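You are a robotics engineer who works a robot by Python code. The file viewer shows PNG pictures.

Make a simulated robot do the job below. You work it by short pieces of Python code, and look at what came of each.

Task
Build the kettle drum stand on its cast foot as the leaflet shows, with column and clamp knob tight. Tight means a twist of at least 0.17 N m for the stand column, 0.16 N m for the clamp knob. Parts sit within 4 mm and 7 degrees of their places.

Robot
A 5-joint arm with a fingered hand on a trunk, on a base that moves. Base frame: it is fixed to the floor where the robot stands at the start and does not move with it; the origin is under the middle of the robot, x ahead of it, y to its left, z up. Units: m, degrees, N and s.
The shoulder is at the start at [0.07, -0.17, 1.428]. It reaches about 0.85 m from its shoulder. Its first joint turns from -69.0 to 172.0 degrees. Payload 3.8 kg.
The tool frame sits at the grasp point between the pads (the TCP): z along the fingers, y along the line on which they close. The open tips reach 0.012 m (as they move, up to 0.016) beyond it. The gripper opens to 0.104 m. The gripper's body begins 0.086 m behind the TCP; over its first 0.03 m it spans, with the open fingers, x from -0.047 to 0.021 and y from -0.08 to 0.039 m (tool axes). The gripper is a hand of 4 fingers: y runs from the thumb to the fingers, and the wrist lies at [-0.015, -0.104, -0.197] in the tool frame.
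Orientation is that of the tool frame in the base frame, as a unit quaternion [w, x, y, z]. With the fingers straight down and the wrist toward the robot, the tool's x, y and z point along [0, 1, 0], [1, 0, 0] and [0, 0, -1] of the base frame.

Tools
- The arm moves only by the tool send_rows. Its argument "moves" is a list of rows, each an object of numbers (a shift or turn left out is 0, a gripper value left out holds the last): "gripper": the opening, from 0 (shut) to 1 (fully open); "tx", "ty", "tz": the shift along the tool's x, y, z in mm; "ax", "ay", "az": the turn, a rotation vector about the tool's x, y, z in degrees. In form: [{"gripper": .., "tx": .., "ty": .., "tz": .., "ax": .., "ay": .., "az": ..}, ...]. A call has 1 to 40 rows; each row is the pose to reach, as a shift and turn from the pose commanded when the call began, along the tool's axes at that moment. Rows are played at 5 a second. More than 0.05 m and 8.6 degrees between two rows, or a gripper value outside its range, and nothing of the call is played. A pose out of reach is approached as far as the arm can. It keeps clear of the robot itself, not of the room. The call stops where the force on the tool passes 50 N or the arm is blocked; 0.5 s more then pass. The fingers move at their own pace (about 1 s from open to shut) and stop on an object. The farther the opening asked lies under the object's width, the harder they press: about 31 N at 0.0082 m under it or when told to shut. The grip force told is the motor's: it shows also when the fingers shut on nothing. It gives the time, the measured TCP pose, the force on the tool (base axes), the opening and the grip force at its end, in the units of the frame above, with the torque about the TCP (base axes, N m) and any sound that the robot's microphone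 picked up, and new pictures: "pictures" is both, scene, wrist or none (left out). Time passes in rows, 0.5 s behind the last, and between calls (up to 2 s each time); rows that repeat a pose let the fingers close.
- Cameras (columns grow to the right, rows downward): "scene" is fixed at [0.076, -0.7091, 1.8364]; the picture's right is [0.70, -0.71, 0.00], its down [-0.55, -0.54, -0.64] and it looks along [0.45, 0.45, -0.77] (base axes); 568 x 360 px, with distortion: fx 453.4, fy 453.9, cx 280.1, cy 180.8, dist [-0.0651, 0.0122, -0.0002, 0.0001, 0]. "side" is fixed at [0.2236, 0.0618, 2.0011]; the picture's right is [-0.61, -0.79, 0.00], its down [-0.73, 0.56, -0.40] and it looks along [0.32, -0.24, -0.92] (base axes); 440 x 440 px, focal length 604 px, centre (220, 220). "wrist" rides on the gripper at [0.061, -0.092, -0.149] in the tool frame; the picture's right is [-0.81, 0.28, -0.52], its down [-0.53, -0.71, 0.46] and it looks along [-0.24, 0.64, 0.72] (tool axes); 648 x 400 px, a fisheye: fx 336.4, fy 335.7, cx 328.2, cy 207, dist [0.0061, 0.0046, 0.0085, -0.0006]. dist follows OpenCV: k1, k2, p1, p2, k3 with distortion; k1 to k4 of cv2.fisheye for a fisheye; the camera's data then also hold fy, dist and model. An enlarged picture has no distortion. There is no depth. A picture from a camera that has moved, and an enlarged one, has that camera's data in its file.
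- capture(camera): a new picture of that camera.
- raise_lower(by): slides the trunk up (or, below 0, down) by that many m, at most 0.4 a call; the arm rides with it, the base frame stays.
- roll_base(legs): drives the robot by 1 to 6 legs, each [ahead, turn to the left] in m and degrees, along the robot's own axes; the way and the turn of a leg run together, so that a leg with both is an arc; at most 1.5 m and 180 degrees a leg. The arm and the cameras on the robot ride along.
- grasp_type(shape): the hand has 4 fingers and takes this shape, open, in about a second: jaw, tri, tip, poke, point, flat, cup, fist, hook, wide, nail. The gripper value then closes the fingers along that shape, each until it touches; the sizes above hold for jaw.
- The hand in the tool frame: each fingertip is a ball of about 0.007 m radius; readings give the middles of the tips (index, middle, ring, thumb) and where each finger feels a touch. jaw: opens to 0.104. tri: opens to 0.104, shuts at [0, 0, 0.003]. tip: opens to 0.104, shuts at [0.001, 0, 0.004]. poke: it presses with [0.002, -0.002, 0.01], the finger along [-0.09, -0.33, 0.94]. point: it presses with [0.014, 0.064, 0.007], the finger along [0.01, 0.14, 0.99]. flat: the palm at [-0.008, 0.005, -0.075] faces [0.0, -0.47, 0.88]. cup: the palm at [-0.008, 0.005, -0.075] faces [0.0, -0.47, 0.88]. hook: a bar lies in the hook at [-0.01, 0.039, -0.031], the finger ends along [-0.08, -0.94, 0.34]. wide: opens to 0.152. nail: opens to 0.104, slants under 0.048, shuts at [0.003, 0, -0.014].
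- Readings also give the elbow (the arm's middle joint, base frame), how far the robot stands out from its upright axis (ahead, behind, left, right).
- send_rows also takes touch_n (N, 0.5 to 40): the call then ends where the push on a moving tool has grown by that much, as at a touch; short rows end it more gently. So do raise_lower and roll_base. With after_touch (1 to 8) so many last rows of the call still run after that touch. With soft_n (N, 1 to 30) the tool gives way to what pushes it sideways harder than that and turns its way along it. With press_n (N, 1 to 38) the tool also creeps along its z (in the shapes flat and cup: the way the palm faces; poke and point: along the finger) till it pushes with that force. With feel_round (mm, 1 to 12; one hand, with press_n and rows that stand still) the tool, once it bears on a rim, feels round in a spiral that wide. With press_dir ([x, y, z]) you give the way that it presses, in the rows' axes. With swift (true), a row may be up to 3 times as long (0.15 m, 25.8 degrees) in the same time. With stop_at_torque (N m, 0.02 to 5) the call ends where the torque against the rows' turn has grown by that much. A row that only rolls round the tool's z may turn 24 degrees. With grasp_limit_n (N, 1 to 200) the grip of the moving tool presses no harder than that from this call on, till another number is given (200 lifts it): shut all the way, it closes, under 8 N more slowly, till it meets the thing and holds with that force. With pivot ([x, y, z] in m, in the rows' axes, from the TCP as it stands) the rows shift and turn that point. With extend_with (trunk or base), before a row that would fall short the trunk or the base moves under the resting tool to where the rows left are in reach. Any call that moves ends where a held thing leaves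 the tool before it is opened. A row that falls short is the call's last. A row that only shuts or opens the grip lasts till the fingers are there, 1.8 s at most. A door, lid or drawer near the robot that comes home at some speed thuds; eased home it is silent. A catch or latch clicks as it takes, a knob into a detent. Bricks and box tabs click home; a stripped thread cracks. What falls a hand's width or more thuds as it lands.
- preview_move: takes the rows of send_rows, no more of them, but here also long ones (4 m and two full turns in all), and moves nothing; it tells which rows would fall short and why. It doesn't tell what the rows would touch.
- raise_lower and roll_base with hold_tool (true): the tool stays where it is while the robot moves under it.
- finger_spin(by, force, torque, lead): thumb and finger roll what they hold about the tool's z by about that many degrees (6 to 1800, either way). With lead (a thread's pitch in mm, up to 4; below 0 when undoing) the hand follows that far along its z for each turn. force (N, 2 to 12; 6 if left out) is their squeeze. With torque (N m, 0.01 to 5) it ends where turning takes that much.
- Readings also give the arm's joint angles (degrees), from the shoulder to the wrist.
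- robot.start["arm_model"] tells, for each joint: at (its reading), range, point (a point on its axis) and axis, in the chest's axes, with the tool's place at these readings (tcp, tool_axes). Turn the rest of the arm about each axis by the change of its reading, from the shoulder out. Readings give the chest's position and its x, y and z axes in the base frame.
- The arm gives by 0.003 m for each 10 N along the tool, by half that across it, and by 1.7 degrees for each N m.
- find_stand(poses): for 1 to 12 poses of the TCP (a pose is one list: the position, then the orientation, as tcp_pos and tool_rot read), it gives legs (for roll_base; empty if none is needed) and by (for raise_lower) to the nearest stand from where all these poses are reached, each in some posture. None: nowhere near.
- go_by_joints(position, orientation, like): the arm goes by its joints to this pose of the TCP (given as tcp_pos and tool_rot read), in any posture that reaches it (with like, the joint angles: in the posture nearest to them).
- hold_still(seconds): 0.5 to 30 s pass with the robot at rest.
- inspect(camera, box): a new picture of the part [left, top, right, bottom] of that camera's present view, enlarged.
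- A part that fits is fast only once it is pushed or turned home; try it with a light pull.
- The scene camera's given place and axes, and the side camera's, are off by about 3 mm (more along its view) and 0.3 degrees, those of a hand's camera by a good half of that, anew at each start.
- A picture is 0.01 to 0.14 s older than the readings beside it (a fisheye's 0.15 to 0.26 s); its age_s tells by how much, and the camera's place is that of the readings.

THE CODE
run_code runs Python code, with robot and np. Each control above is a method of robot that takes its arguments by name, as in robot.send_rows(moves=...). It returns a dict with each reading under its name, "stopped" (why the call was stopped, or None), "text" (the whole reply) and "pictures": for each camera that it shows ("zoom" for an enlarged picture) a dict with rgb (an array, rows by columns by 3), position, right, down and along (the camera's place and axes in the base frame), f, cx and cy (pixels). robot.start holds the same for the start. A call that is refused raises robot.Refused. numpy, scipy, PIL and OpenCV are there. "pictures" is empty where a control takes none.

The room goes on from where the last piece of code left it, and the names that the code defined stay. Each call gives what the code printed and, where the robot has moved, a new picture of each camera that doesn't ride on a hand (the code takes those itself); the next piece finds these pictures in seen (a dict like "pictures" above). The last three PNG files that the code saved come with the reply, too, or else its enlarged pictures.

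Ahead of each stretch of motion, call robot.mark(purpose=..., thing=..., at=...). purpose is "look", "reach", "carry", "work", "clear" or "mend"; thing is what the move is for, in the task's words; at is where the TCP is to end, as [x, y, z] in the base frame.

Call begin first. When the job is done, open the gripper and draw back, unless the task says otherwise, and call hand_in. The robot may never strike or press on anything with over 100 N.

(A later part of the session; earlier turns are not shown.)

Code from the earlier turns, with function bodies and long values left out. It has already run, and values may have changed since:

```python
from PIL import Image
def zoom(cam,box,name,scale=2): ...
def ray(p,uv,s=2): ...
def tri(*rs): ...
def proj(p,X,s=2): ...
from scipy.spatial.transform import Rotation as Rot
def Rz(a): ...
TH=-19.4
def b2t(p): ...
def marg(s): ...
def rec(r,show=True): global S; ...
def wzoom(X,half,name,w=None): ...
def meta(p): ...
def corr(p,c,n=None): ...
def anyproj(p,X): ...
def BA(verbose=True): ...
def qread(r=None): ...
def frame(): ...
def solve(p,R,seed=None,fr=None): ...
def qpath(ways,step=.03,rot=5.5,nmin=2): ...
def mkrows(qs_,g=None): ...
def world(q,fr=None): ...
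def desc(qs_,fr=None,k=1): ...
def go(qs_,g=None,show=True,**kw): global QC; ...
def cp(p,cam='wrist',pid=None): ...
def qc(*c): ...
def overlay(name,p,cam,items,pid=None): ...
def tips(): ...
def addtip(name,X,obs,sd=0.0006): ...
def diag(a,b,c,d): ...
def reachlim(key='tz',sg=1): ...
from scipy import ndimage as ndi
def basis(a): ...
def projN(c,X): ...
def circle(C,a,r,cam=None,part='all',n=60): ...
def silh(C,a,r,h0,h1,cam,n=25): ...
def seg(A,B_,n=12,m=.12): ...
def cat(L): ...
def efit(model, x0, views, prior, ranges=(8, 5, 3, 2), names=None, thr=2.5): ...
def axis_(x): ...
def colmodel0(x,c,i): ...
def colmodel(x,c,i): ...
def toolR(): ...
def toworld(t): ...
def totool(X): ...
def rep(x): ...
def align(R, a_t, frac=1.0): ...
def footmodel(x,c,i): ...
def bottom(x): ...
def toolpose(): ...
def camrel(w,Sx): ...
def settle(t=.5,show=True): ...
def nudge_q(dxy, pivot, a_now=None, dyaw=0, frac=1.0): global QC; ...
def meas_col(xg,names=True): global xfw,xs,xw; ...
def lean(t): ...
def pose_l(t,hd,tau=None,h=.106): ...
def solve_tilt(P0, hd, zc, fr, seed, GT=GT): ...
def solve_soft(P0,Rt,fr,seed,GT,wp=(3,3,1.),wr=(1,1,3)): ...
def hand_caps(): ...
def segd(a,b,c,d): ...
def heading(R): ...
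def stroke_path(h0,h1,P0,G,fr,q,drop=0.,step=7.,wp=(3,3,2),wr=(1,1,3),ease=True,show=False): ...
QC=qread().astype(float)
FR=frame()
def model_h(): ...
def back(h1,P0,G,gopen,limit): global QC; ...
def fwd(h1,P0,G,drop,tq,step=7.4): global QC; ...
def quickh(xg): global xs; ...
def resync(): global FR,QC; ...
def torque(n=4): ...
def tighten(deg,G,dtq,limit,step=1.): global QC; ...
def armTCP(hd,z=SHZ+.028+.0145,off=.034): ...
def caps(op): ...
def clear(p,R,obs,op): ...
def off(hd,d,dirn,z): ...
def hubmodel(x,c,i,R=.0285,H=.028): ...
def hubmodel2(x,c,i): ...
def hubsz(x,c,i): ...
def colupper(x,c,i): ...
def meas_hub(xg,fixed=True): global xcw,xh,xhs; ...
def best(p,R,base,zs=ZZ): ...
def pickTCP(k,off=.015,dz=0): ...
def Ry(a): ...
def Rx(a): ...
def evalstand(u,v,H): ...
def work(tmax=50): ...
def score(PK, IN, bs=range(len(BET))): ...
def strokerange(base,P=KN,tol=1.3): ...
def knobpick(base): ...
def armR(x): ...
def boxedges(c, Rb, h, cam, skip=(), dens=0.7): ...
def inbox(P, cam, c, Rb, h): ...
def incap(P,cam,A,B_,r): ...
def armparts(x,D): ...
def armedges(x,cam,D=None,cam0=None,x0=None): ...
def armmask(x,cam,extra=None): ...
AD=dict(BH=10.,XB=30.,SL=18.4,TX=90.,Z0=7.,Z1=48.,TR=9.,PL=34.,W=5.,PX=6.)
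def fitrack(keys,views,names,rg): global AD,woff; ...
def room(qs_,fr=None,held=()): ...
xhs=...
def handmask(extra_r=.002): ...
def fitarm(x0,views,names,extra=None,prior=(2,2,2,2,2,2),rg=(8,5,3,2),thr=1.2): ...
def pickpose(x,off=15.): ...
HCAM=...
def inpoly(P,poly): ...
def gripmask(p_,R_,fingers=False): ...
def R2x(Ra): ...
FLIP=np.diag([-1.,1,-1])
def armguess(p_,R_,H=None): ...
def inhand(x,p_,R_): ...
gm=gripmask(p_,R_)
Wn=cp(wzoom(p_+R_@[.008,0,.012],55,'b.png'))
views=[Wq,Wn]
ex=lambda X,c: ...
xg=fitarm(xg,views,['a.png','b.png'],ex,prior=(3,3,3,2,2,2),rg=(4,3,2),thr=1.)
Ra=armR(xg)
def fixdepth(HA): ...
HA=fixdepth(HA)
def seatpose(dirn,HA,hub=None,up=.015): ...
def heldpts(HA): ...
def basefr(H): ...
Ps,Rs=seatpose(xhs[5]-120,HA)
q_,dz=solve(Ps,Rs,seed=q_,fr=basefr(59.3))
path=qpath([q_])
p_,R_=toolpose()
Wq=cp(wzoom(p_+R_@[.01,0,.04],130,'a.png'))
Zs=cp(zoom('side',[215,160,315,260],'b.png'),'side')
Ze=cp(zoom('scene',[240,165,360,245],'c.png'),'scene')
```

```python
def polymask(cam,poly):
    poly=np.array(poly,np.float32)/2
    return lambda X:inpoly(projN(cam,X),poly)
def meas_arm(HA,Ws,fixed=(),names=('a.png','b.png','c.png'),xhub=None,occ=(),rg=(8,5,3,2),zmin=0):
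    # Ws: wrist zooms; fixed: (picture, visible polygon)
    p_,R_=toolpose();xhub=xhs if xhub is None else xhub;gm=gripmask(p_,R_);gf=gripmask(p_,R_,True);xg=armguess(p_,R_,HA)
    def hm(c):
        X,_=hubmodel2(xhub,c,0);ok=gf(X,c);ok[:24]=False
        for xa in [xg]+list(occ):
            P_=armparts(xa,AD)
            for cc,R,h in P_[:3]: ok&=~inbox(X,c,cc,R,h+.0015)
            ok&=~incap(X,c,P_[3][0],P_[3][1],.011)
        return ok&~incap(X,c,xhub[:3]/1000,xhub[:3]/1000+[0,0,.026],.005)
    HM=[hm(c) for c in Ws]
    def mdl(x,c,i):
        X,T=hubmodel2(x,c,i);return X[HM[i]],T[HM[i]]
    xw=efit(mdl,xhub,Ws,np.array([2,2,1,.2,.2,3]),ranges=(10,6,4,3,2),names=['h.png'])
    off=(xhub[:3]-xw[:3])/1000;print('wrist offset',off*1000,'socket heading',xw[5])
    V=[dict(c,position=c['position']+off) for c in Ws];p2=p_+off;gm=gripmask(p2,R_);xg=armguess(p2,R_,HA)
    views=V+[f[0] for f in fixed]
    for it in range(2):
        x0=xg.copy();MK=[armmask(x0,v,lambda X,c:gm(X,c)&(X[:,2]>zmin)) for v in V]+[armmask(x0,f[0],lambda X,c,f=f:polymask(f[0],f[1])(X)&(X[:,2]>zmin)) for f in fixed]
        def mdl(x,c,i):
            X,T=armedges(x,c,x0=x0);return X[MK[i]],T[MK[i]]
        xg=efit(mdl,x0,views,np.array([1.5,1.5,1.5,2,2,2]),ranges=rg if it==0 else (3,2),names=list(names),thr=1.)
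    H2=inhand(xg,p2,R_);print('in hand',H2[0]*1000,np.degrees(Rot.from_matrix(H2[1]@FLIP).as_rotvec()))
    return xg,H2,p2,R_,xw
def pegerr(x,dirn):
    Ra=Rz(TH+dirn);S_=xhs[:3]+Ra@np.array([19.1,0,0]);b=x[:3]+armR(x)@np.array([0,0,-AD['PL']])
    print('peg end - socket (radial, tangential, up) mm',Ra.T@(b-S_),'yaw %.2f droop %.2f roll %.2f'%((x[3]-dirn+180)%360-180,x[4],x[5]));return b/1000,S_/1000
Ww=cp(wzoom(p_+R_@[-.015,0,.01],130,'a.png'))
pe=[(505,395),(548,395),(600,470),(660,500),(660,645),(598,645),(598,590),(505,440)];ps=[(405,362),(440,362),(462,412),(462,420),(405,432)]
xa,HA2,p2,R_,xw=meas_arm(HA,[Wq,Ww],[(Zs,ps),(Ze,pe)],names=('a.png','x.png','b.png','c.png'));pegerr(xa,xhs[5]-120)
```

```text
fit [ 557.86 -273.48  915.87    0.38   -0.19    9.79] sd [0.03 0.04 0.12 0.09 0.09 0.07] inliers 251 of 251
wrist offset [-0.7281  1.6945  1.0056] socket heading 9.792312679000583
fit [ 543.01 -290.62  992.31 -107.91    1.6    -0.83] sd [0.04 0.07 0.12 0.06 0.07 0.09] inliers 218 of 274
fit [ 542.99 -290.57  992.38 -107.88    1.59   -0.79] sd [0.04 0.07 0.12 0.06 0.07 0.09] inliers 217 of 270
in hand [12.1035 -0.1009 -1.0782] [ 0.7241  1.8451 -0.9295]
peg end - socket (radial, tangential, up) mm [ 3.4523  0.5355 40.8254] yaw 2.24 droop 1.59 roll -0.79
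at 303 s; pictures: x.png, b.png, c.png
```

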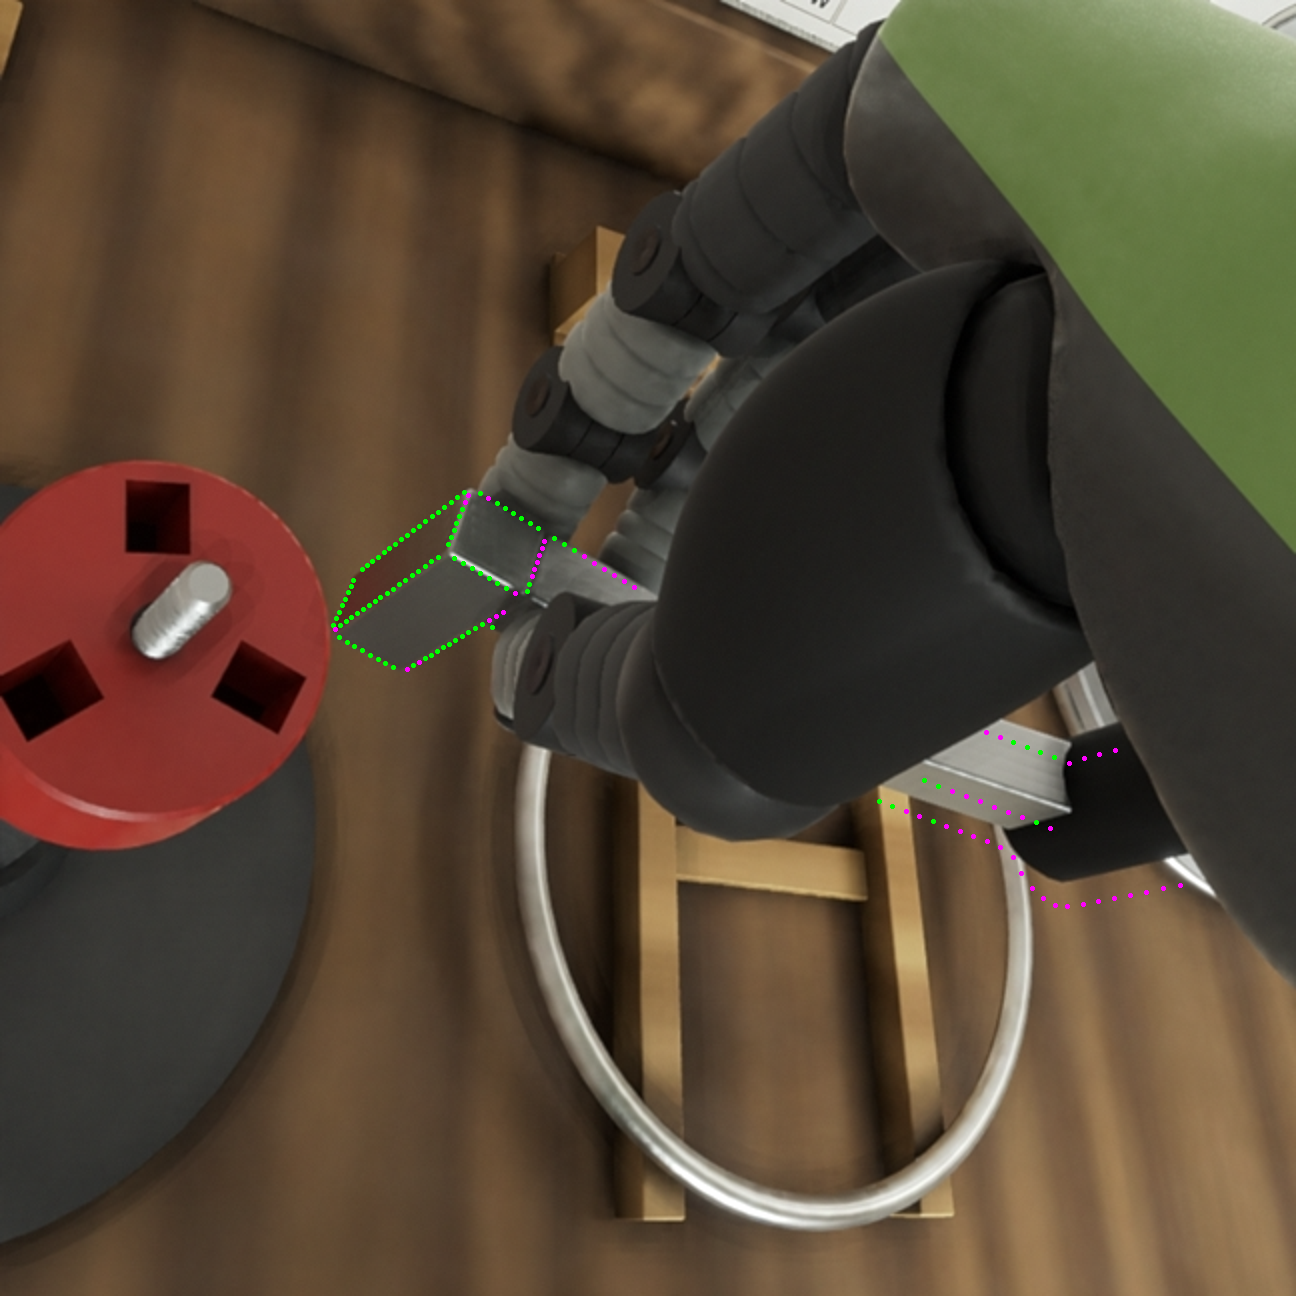

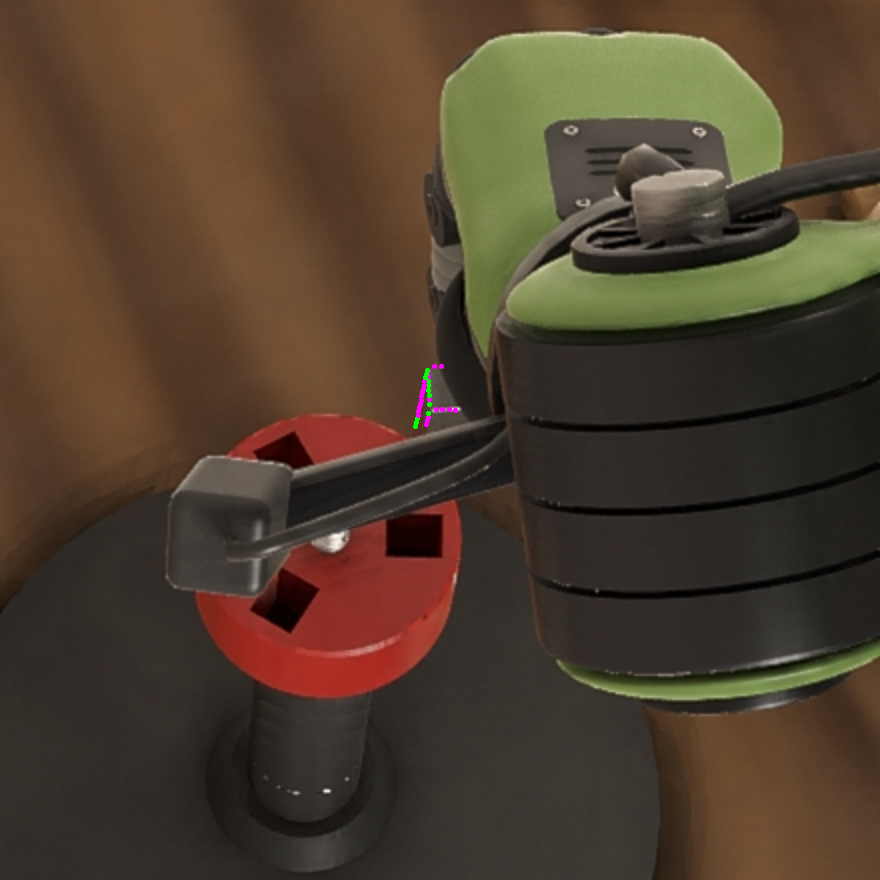

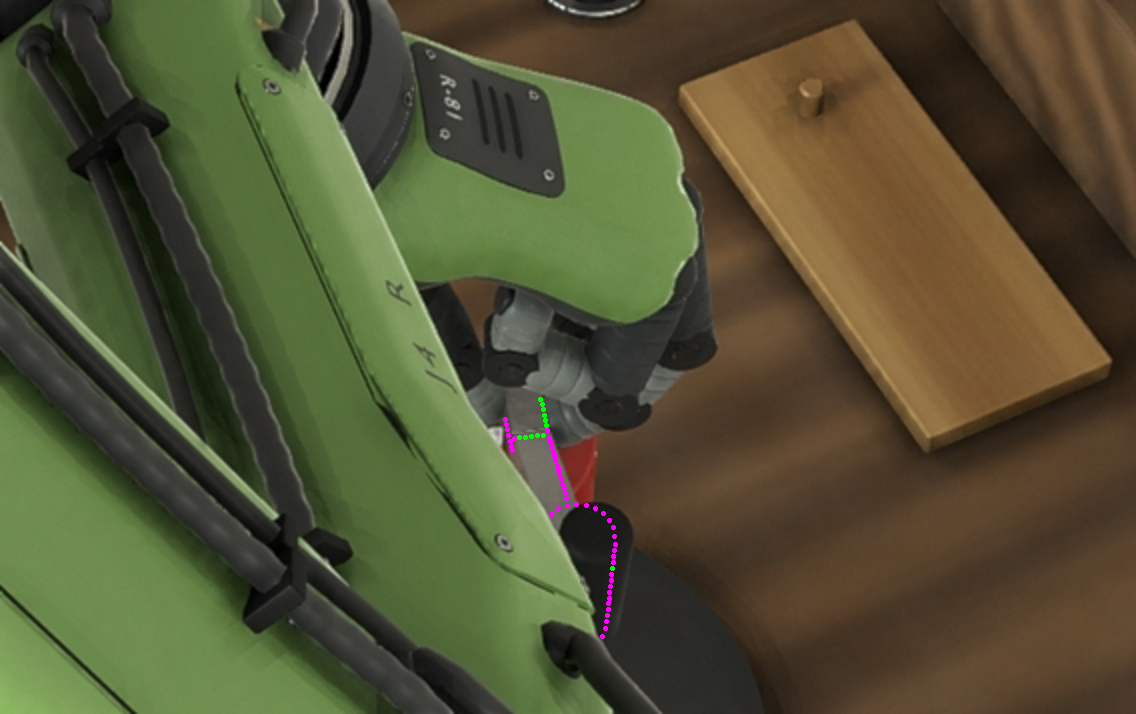

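```python
Hg=(HA2[0]+[0,-.0005,0],Rz(-2.7)@HA2[1])
xa,HA2,p2,R_,xw=meas_arm(Hg,[Wq,Ww],[(Zs,ps),(Ze,pe)],names=('a.png','x.png','b.png','c.png'));pegerr(xa,xhs[5]-120)
```

```text
fit [ 557.86 -273.48  915.85    0.38   -0.2     9.79] sd [0.03 0.04 0.12 0.09 0.1  0.06] inliers 247 of 247
wrist offset [-0.7313  1.7012  1.0229] socket heading 9.794086769451544
fit [ 543.26 -290.75  991.82 -105.94    1.46   -0.91] sd [0.04 0.05 0.1  0.05 0.06 0.08] inliers 299 of 336
fit [ 543.26 -290.74  991.85 -105.95    1.48   -0.93] sd [0.04 0.05 0.1  0.05 0.06 0.08] inliers 297 of 339
in hand [12.1362  0.2211 -0.5288] [ 0.8793  1.7117 -2.8636]
peg end - socket (radial, tangential, up) mm [ 3.505   0.7408 40.292 ] yaw 4.18 droop 1.48 roll -0.93
at 303 s; pictures: x.png, b.png, c.png
```

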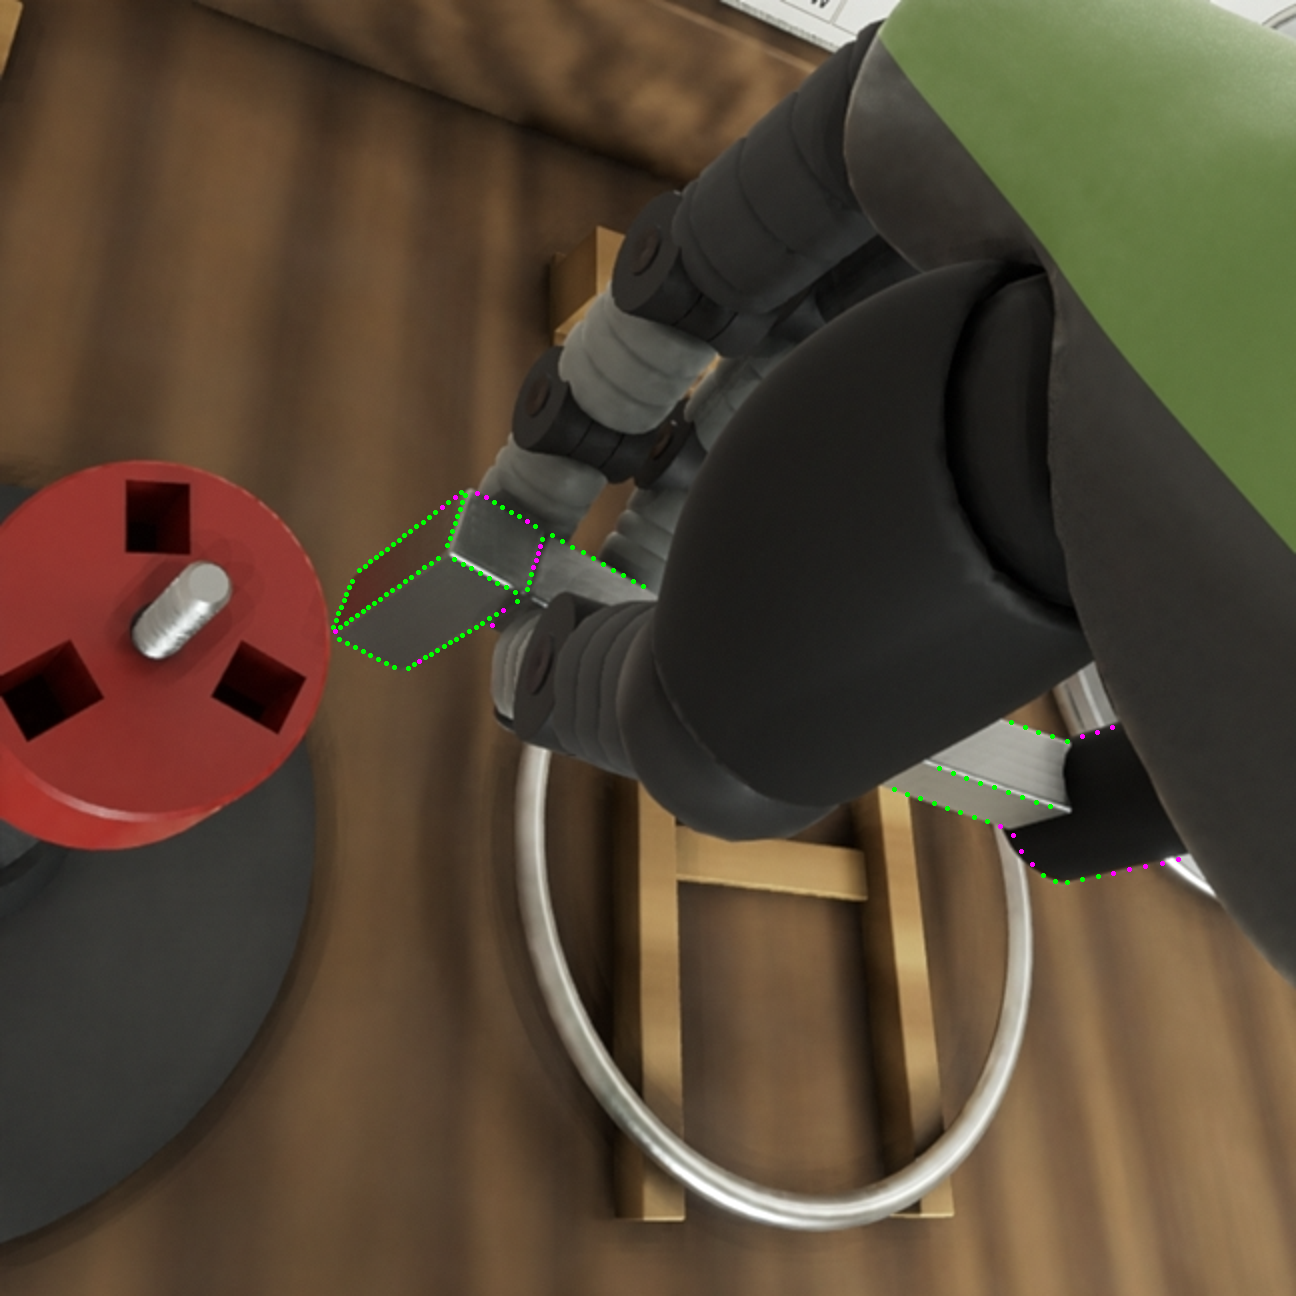

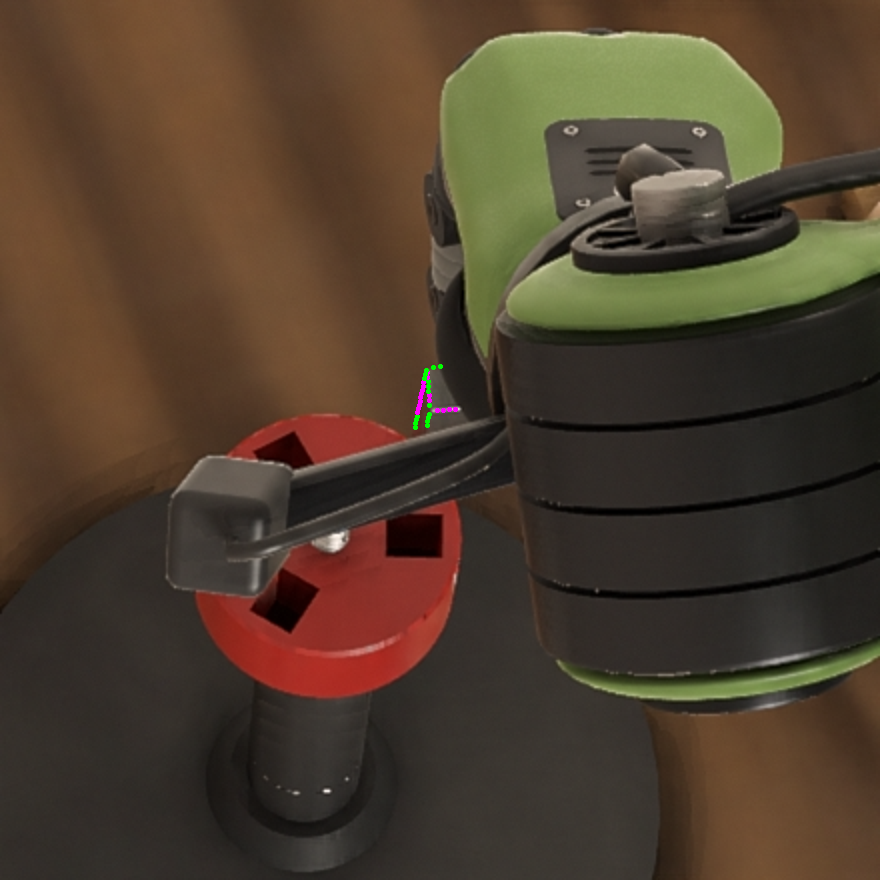

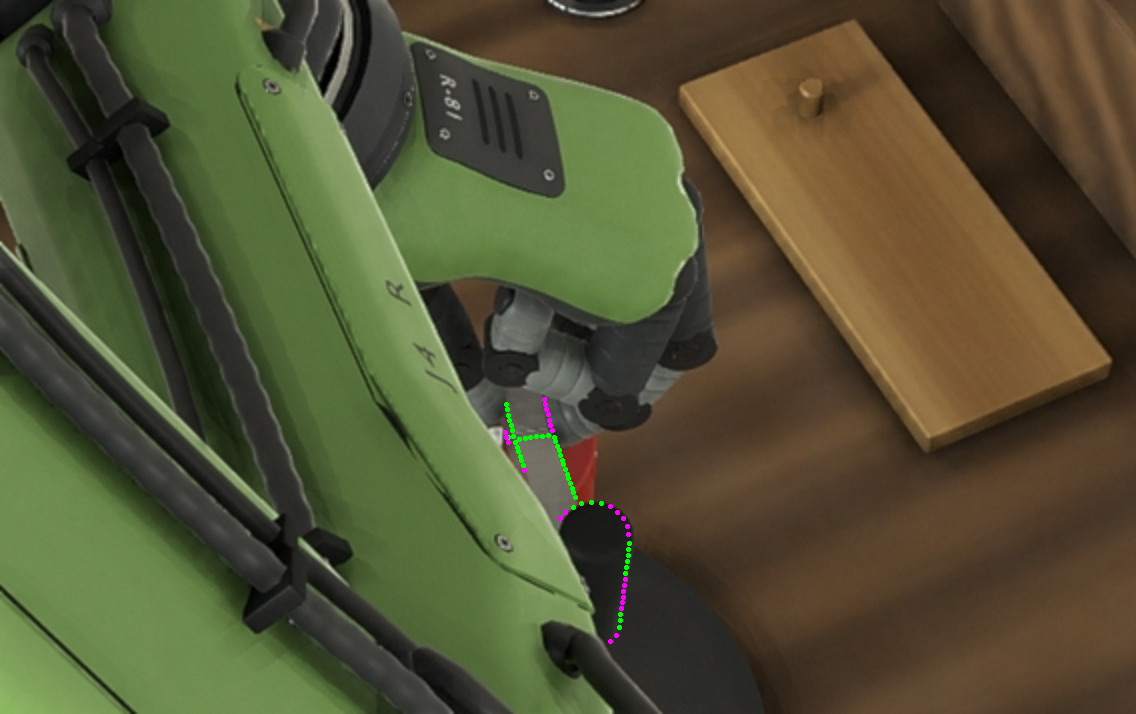

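```python
def correct(xa,dirn,p2,Rt,droop=0.,frac=1.):
    # joints that bring the peg's end over its socket, arm square; returns q and the height change it brings
    resync();p,R=world(QC,FR)
    Ra=Rz(TH+dirn)@Ry(droop);dR=Rot.from_rotvec(Rot.from_matrix(Ra@armR(xa).T).as_rotvec()*frac).as_matrix()
    b=xa[:3]/1000+armR(xa)@np.array([0,0,-AD['PL']])/1000;Sx=xhs[:3]/1000+Rz(TH+dirn)@np.array([.0191,0,0])
    rel=b-p2;b_model=p+rel;tgt=b_model+np.r_[(Sx-b)[:2],0]
    q,dz=solve(tgt-dR@rel,dR@R,fr=FR);return q,-dz,b[2]-Sx[2]
D1=xhs[5]-120
xa[3]+=.4
q_,dh,gap=correct(xa,D1,p2,R_);print(QC,q_,dh,gap)
go(qpath([q_],nmin=3),show=False)
rec(robot.raise_lower(by=round(-(gap+dh-.004),4)),False);settle(.5);resync()
p_,R_=toolpose()
def shots():
    p_,R_=toolpose()
    return cp(wzoom(p_+R_@[.022,0,.025],85,'a.png')),cp(wzoom(p_+R_@[-.015,0,.01],130,'x.png')),cp(zoom('side',[225,180,295,250],'b.png'),'side'),cp(zoom('scene',[255,185,335,250],'c.png'),'scene')
Wq,Ww,Zs,Ze=shots();Image.open('a.png').save('a.png')
```

```text
[-29.   42.6 129.6 -99.7  99.3] [ -24.0244   41.3306  132.1302 -109.955    98.5461] 0.02436308209646718 0.040292012799553634
time: 305.8
tcp_pos: [0.535, -0.2957, 0.9545]
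tool_rot: [0.012, 0.916, 0.4, -0.009]
contact_force: [0.2, -0.3, 0.1]
mean force: [0.2, 0.15, -0.24]
wrist_torque: [0.0, 0.02, -0.01]
grip_width: 0.0053
gripper_force: 20.4
shape: tri
fingertips: [[0.0072, 0.0088, 0.0036], [-0.01, 0.0091, 0.0034], [-0.0251, -0.0046, -0.0663], [-0.0005, -0.0092, 0.0021]]
touch: [[0.007, 0.0038, 0.0038], [-0.0095, 0.0045, 0.0033], -, [-0.0008, -0.0057, 0.0017]]
joint angles: [-24.2, 41.4, 0.0, 132.5, 0.0, -110.1, 98.7]
elbow: [0.3153, -0.4833, 1.1282]
trunk travel left (down, up): [-0.826, 0.114]
robot x, y, heading: [0.0744, -0.1726, 39.2]
stands out: [0.346, 0.272, 0.309, 0.472]
chest position: [0.0742, -0.1731, 1.3723]
chest axes: [[0.7727, 0.6348, 0.0], [-0.6348, 0.7727, 0.0003], [0.0002, -0.0002, 1.0]]
at 306 s; pictures: scene, side, b.png, c.png, a.png
```

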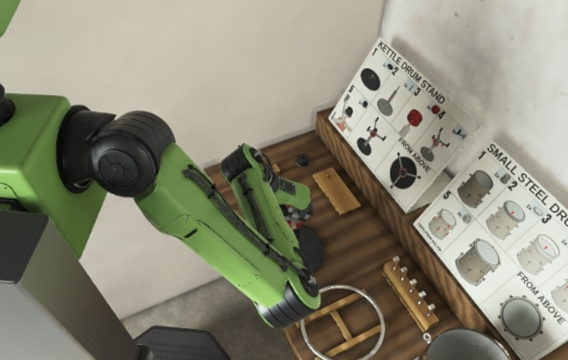

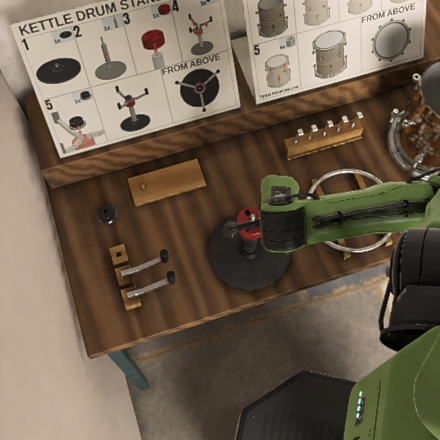

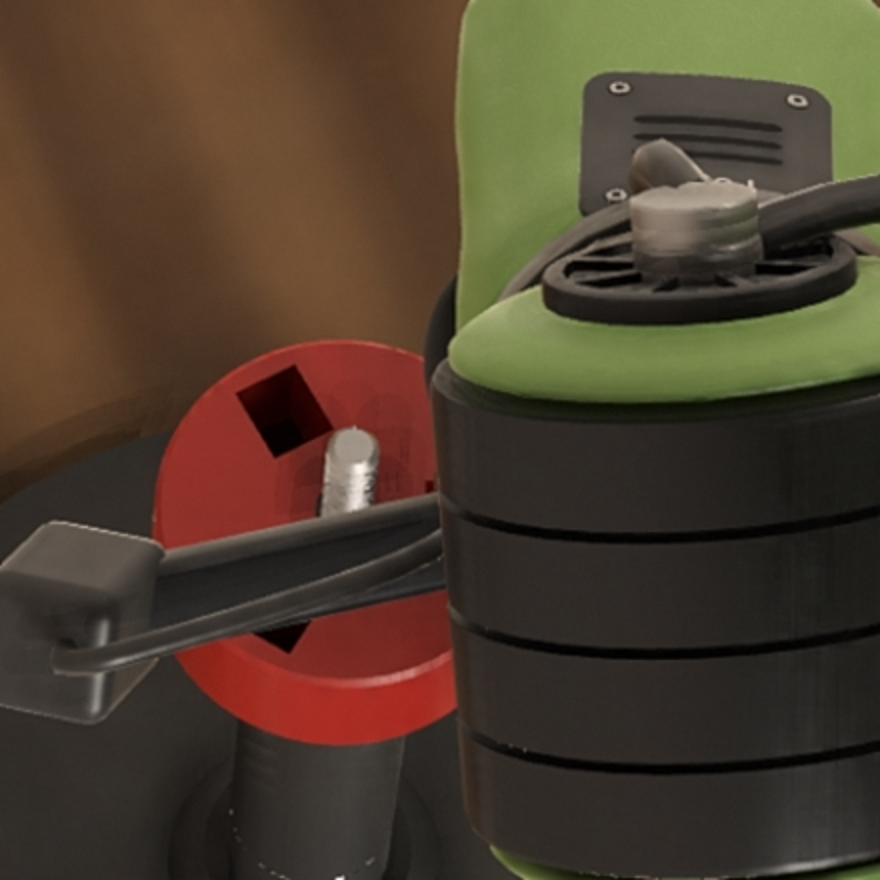

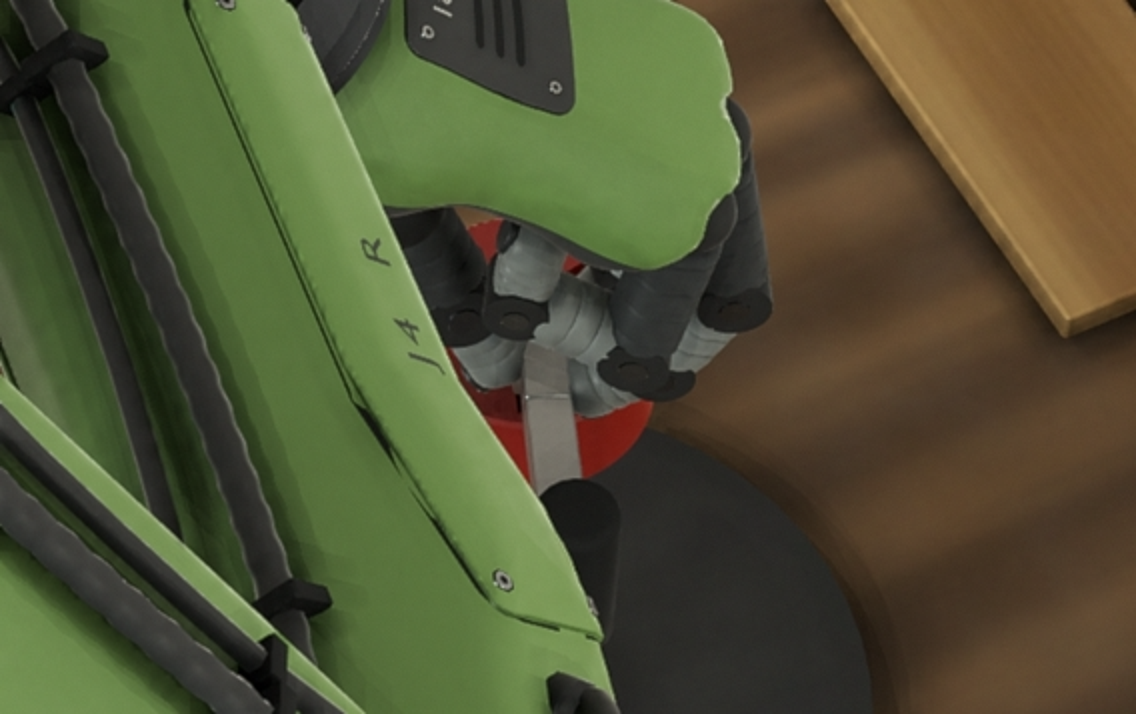

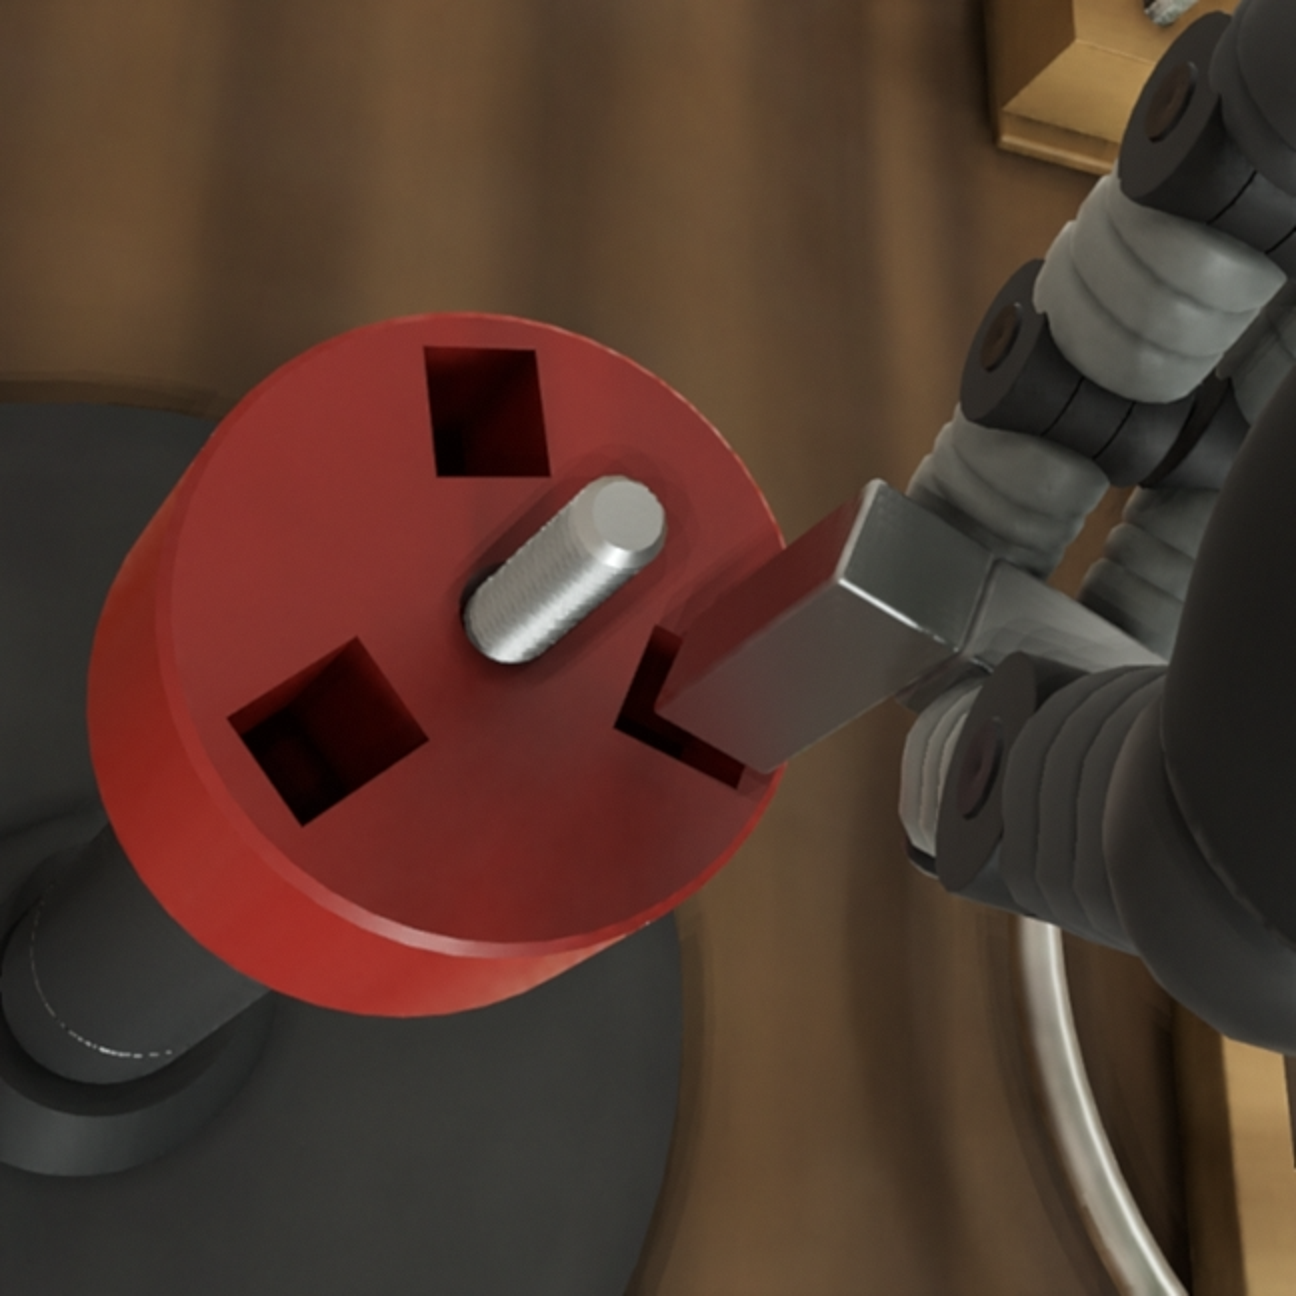

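```python
def bestyaw(HA,Ww):
    # coarse search of the arm's yaw and droop in the hand by edge strength at the tip end
    p_,R_=toolpose();gm=gripmask(p_,R_);im=ndi.gaussian_filter(Ww['rgb'].astype(float),(1.2,1.2,0))
    Gm=np.sqrt(sum(ndi.sobel(im[...,c],0)**2+ndi.sobel(im[...,c],1)**2 for c in range(3)));Gm=np.minimum(Gm,60);out=[]
    for dy in np.arange(-7,7.1,.35):
        Hh=(HA[0]+np.array([0,1,0])*np.radians(dy)*HA[0][0],Rz(dy)@HA[1]);x=armguess(p_,R_,Hh);X,_=armedges(x,Ww);ok=armmask(x,Ww,gm)&(np.linalg.norm(X-x[:3]/1000,axis=1)>.05)
        u=projN(Ww,X[ok])-.5;out.append((ndi.map_coordinates(Gm,[u[:,1],u[:,0]],order=1).mean(),dy,Hh))
    o=max(out,key=lambda o:o[0]);print('yaw start',o[1]);return o[2]
pe=[(520,350),(572,360),(585,470),(630,480),(630,635),(604,635),(596,590),(545,495),(520,450)]
xa,HA2,p2,R_,xw=meas_arm(bestyaw(HA2,Ww),[Wq,Ww],[(Ze,pe)],names=('a.png','x.png','c.png'));pegerr(xa,D1)
```

```text
yaw start 2.79999999999999
fit [ 556.92 -272.96  916.29    0.24   -0.26    9.85] sd [0.02 0.03 0.07 0.06 0.06 0.04] inliers 227 of 228
wrist offset [0.2087 1.1749 0.5789] socket heading 9.847373283754992
fit [ 544.26 -287.    956.34 -113.39   -0.55    0.53] sd [0.03 0.05 0.08 0.05 0.05 0.08] inliers 227 of 301
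fit [ 544.26 -286.99  956.38 -113.39   -0.55    0.54] sd [0.03 0.05 0.08 0.05 0.05 0.07] inliers 222 of 300
in hand [12.0507  0.6004 -1.1746] [0.4125 1.0017 0.1336]
peg end - socket (radial, tangential, up) mm [1.1795 0.0535 4.8079] yaw -3.27 droop -0.55 roll 0.54
at 306 s; pictures: a.png, x.png, c.png
```

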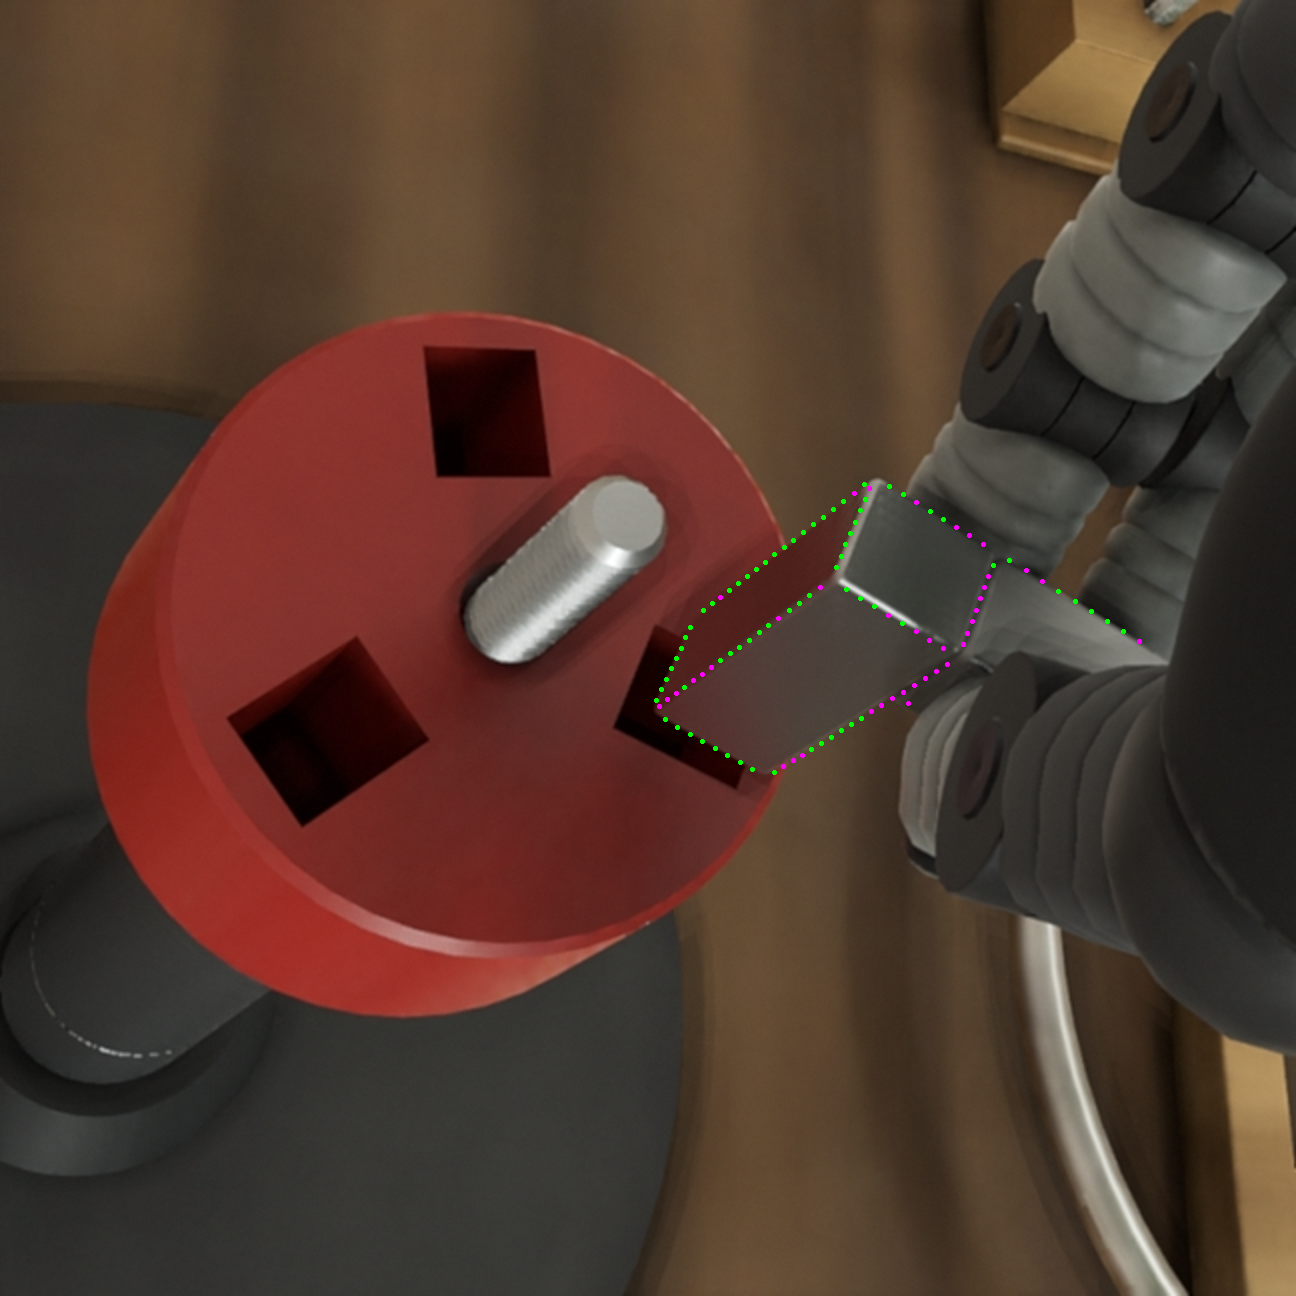

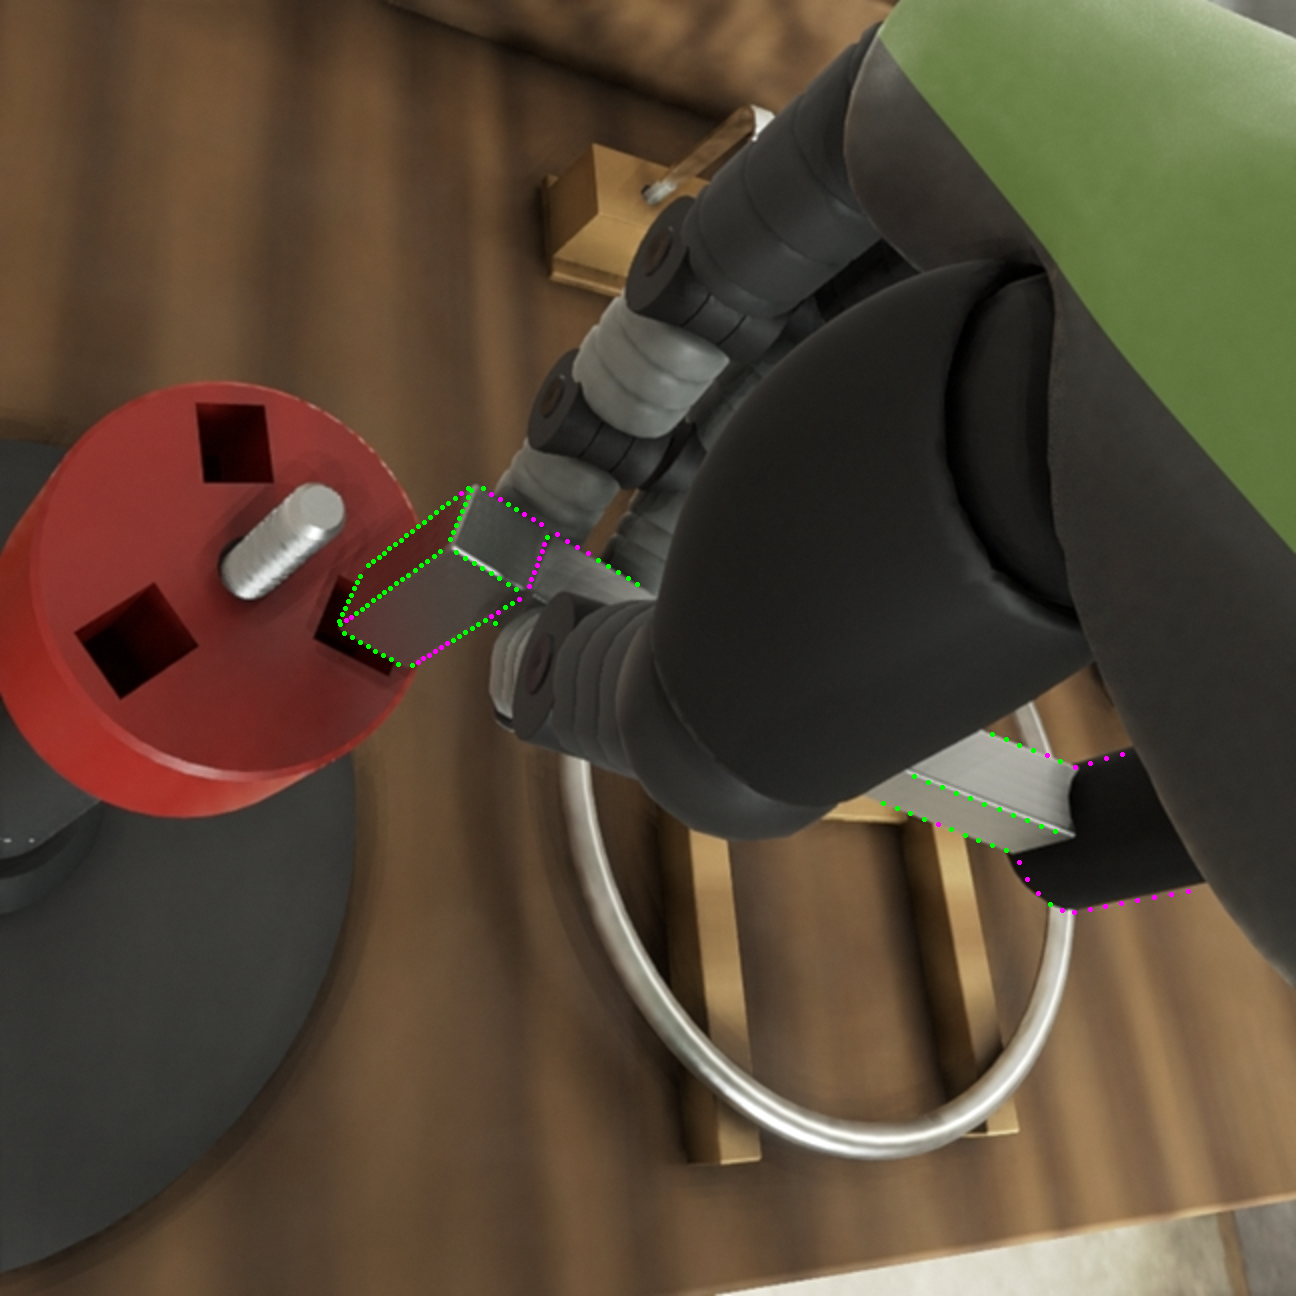

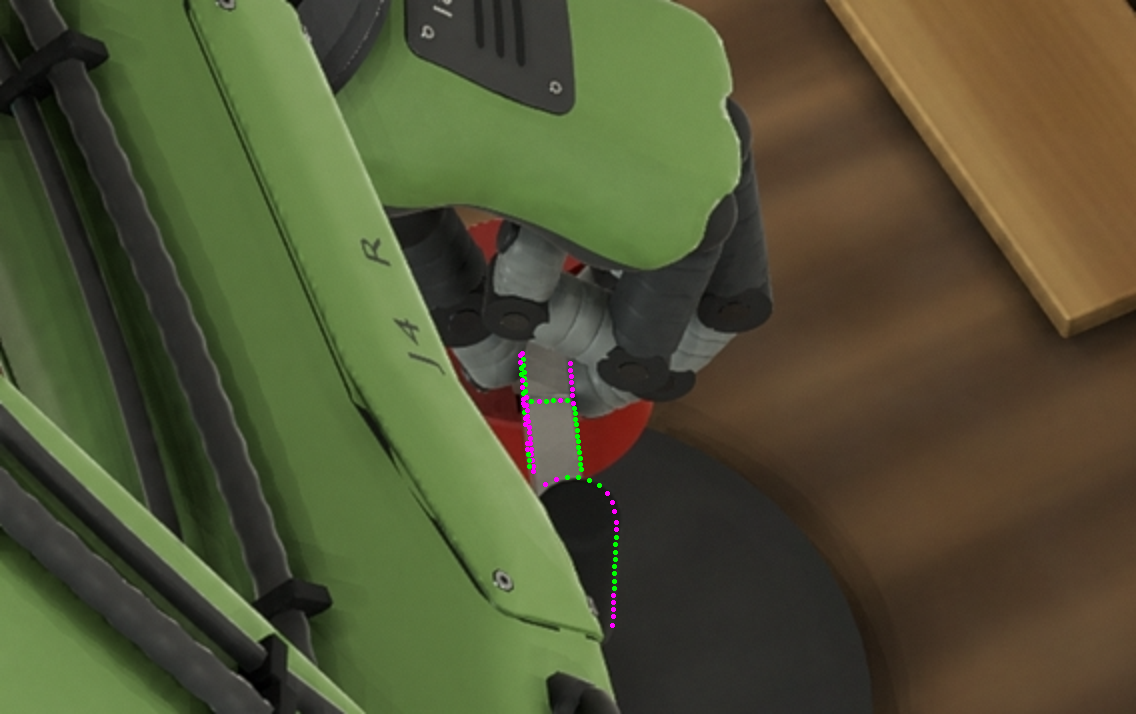

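```python
xa2=xa.copy();xa2[3]+=.2
q_,dh,gap=correct(xa2,D1,p2,R_);print(QC,q_,dh,gap)
assert dh>-.003 or True
if dh<-.003:
    print('nudge would sink by',dh)
else:
    go(qpath([q_],nmin=3),show=False)
    rec(robot.raise_lower(by=round(-(gap+dh+.002),4),touch_n=3),False);print(S['stopped']);settle(.5);resync()
    Wq,Ww,Zs,Ze=shots();Image.open('a.png').save('a.png')
```

```text
[ -24.2   41.4  132.5 -110.1   98.7] [ -26.2715   41.8772  131.2766 -104.9675   98.0525] -0.011315850857480339 0.0048079015016043725
nudge would sink by -0.011315850857480339
at 306 s; pictures: none, as the robot has not moved
```

```python
def correct_soft(xa,dirn,p2,dzw,wr=(1,1,.5),droop=0.):
    resync();p,R=world(QC,FR)
    Ra=Rz(TH+dirn)@Ry(droop);dR=Ra@armR(xa).T
    b=xa[:3]/1000+armR(xa)@np.array([0,0,-AD['PL']])/1000;Sx=xhs[:3]/1000+Rz(TH+dirn)@np.array([.0191,0,0])
    rel=b-p2;tgt=p+rel+np.r_[(Sx-b)[:2],dzw]
    q,e=solve_soft(tgt,dR@R,FR,QC,R.T@rel,wp=(10,10,5),wr=wr)
    print('soft: dq',np.round(q-QC,1),'pos err',e[:3].round(2),'rot err (roll,droop,yaw)',(Rz(TH+dirn).T@e[3:]).round(2));return q,b[2]-Sx[2]+dzw+e[2]/1000
xa2[5]=0.1
q_,gap=correct_soft(xa2,D1,p2,-.003);print(gap)
```

```text
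soft: dq [-1.8  1.1  0.1  3.5 -0.5] pos err [-0.  0. -0.] rot err (roll,droop,yaw) [ 0.19 -0.02 -0.07]
0.0018058725015279746
at 306 s; pictures: none, as the robot has not moved
```

```python
go(qpath([q_],nmin=3),show=False)
rec(robot.raise_lower(by=-.0045,touch_n=3),False);print(S['stopped']);settle(.5);resync()
Wq,Ww,Zs,Ze=shots();Image.open('a.png').save('a.png')
```

```text
None
time: 308.1
tcp_pos: [0.5358, -0.2965, 0.9475]
tool_rot: [0.012, 0.906, 0.423, -0.006]
contact_force: [0.3, -0.6, -1.1]
mean force: [0.11, 0.01, -0.39]
wrist_torque: [0.03, 0.03, 0.0]
grip_width: 0.0053
gripper_force: 20.0
shape: tri
fingertips: [[0.0072, 0.0088, 0.0036], [-0.01, 0.0091, 0.0034], [-0.0251, -0.0046, -0.0663], [-0.0005, -0.0092, 0.0021]]
touch: [[0.0071, 0.0041, 0.0037], [-0.0094, 0.0049, 0.0026], -, [-0.0013, -0.0052, 0.0022]]
joint angles: [-26.1, 42.4, 0.0, 132.4, 0.0, -106.6, 98.2]
elbow: [0.3168, -0.4889, 1.1309]
trunk travel left (down, up): [-0.822, 0.118]
robot x, y, heading: [0.0744, -0.1726, 39.2]
stands out: [0.339, 0.272, 0.309, 0.477]
chest position: [0.0738, -0.1729, 1.3702]
chest axes: [[0.7727, 0.6348, 0.0], [-0.6348, 0.7727, 0.0003], [0.0002, -0.0002, 1.0]]
at 308 s; pictures: scene, side, b.png, c.png, a.png
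```

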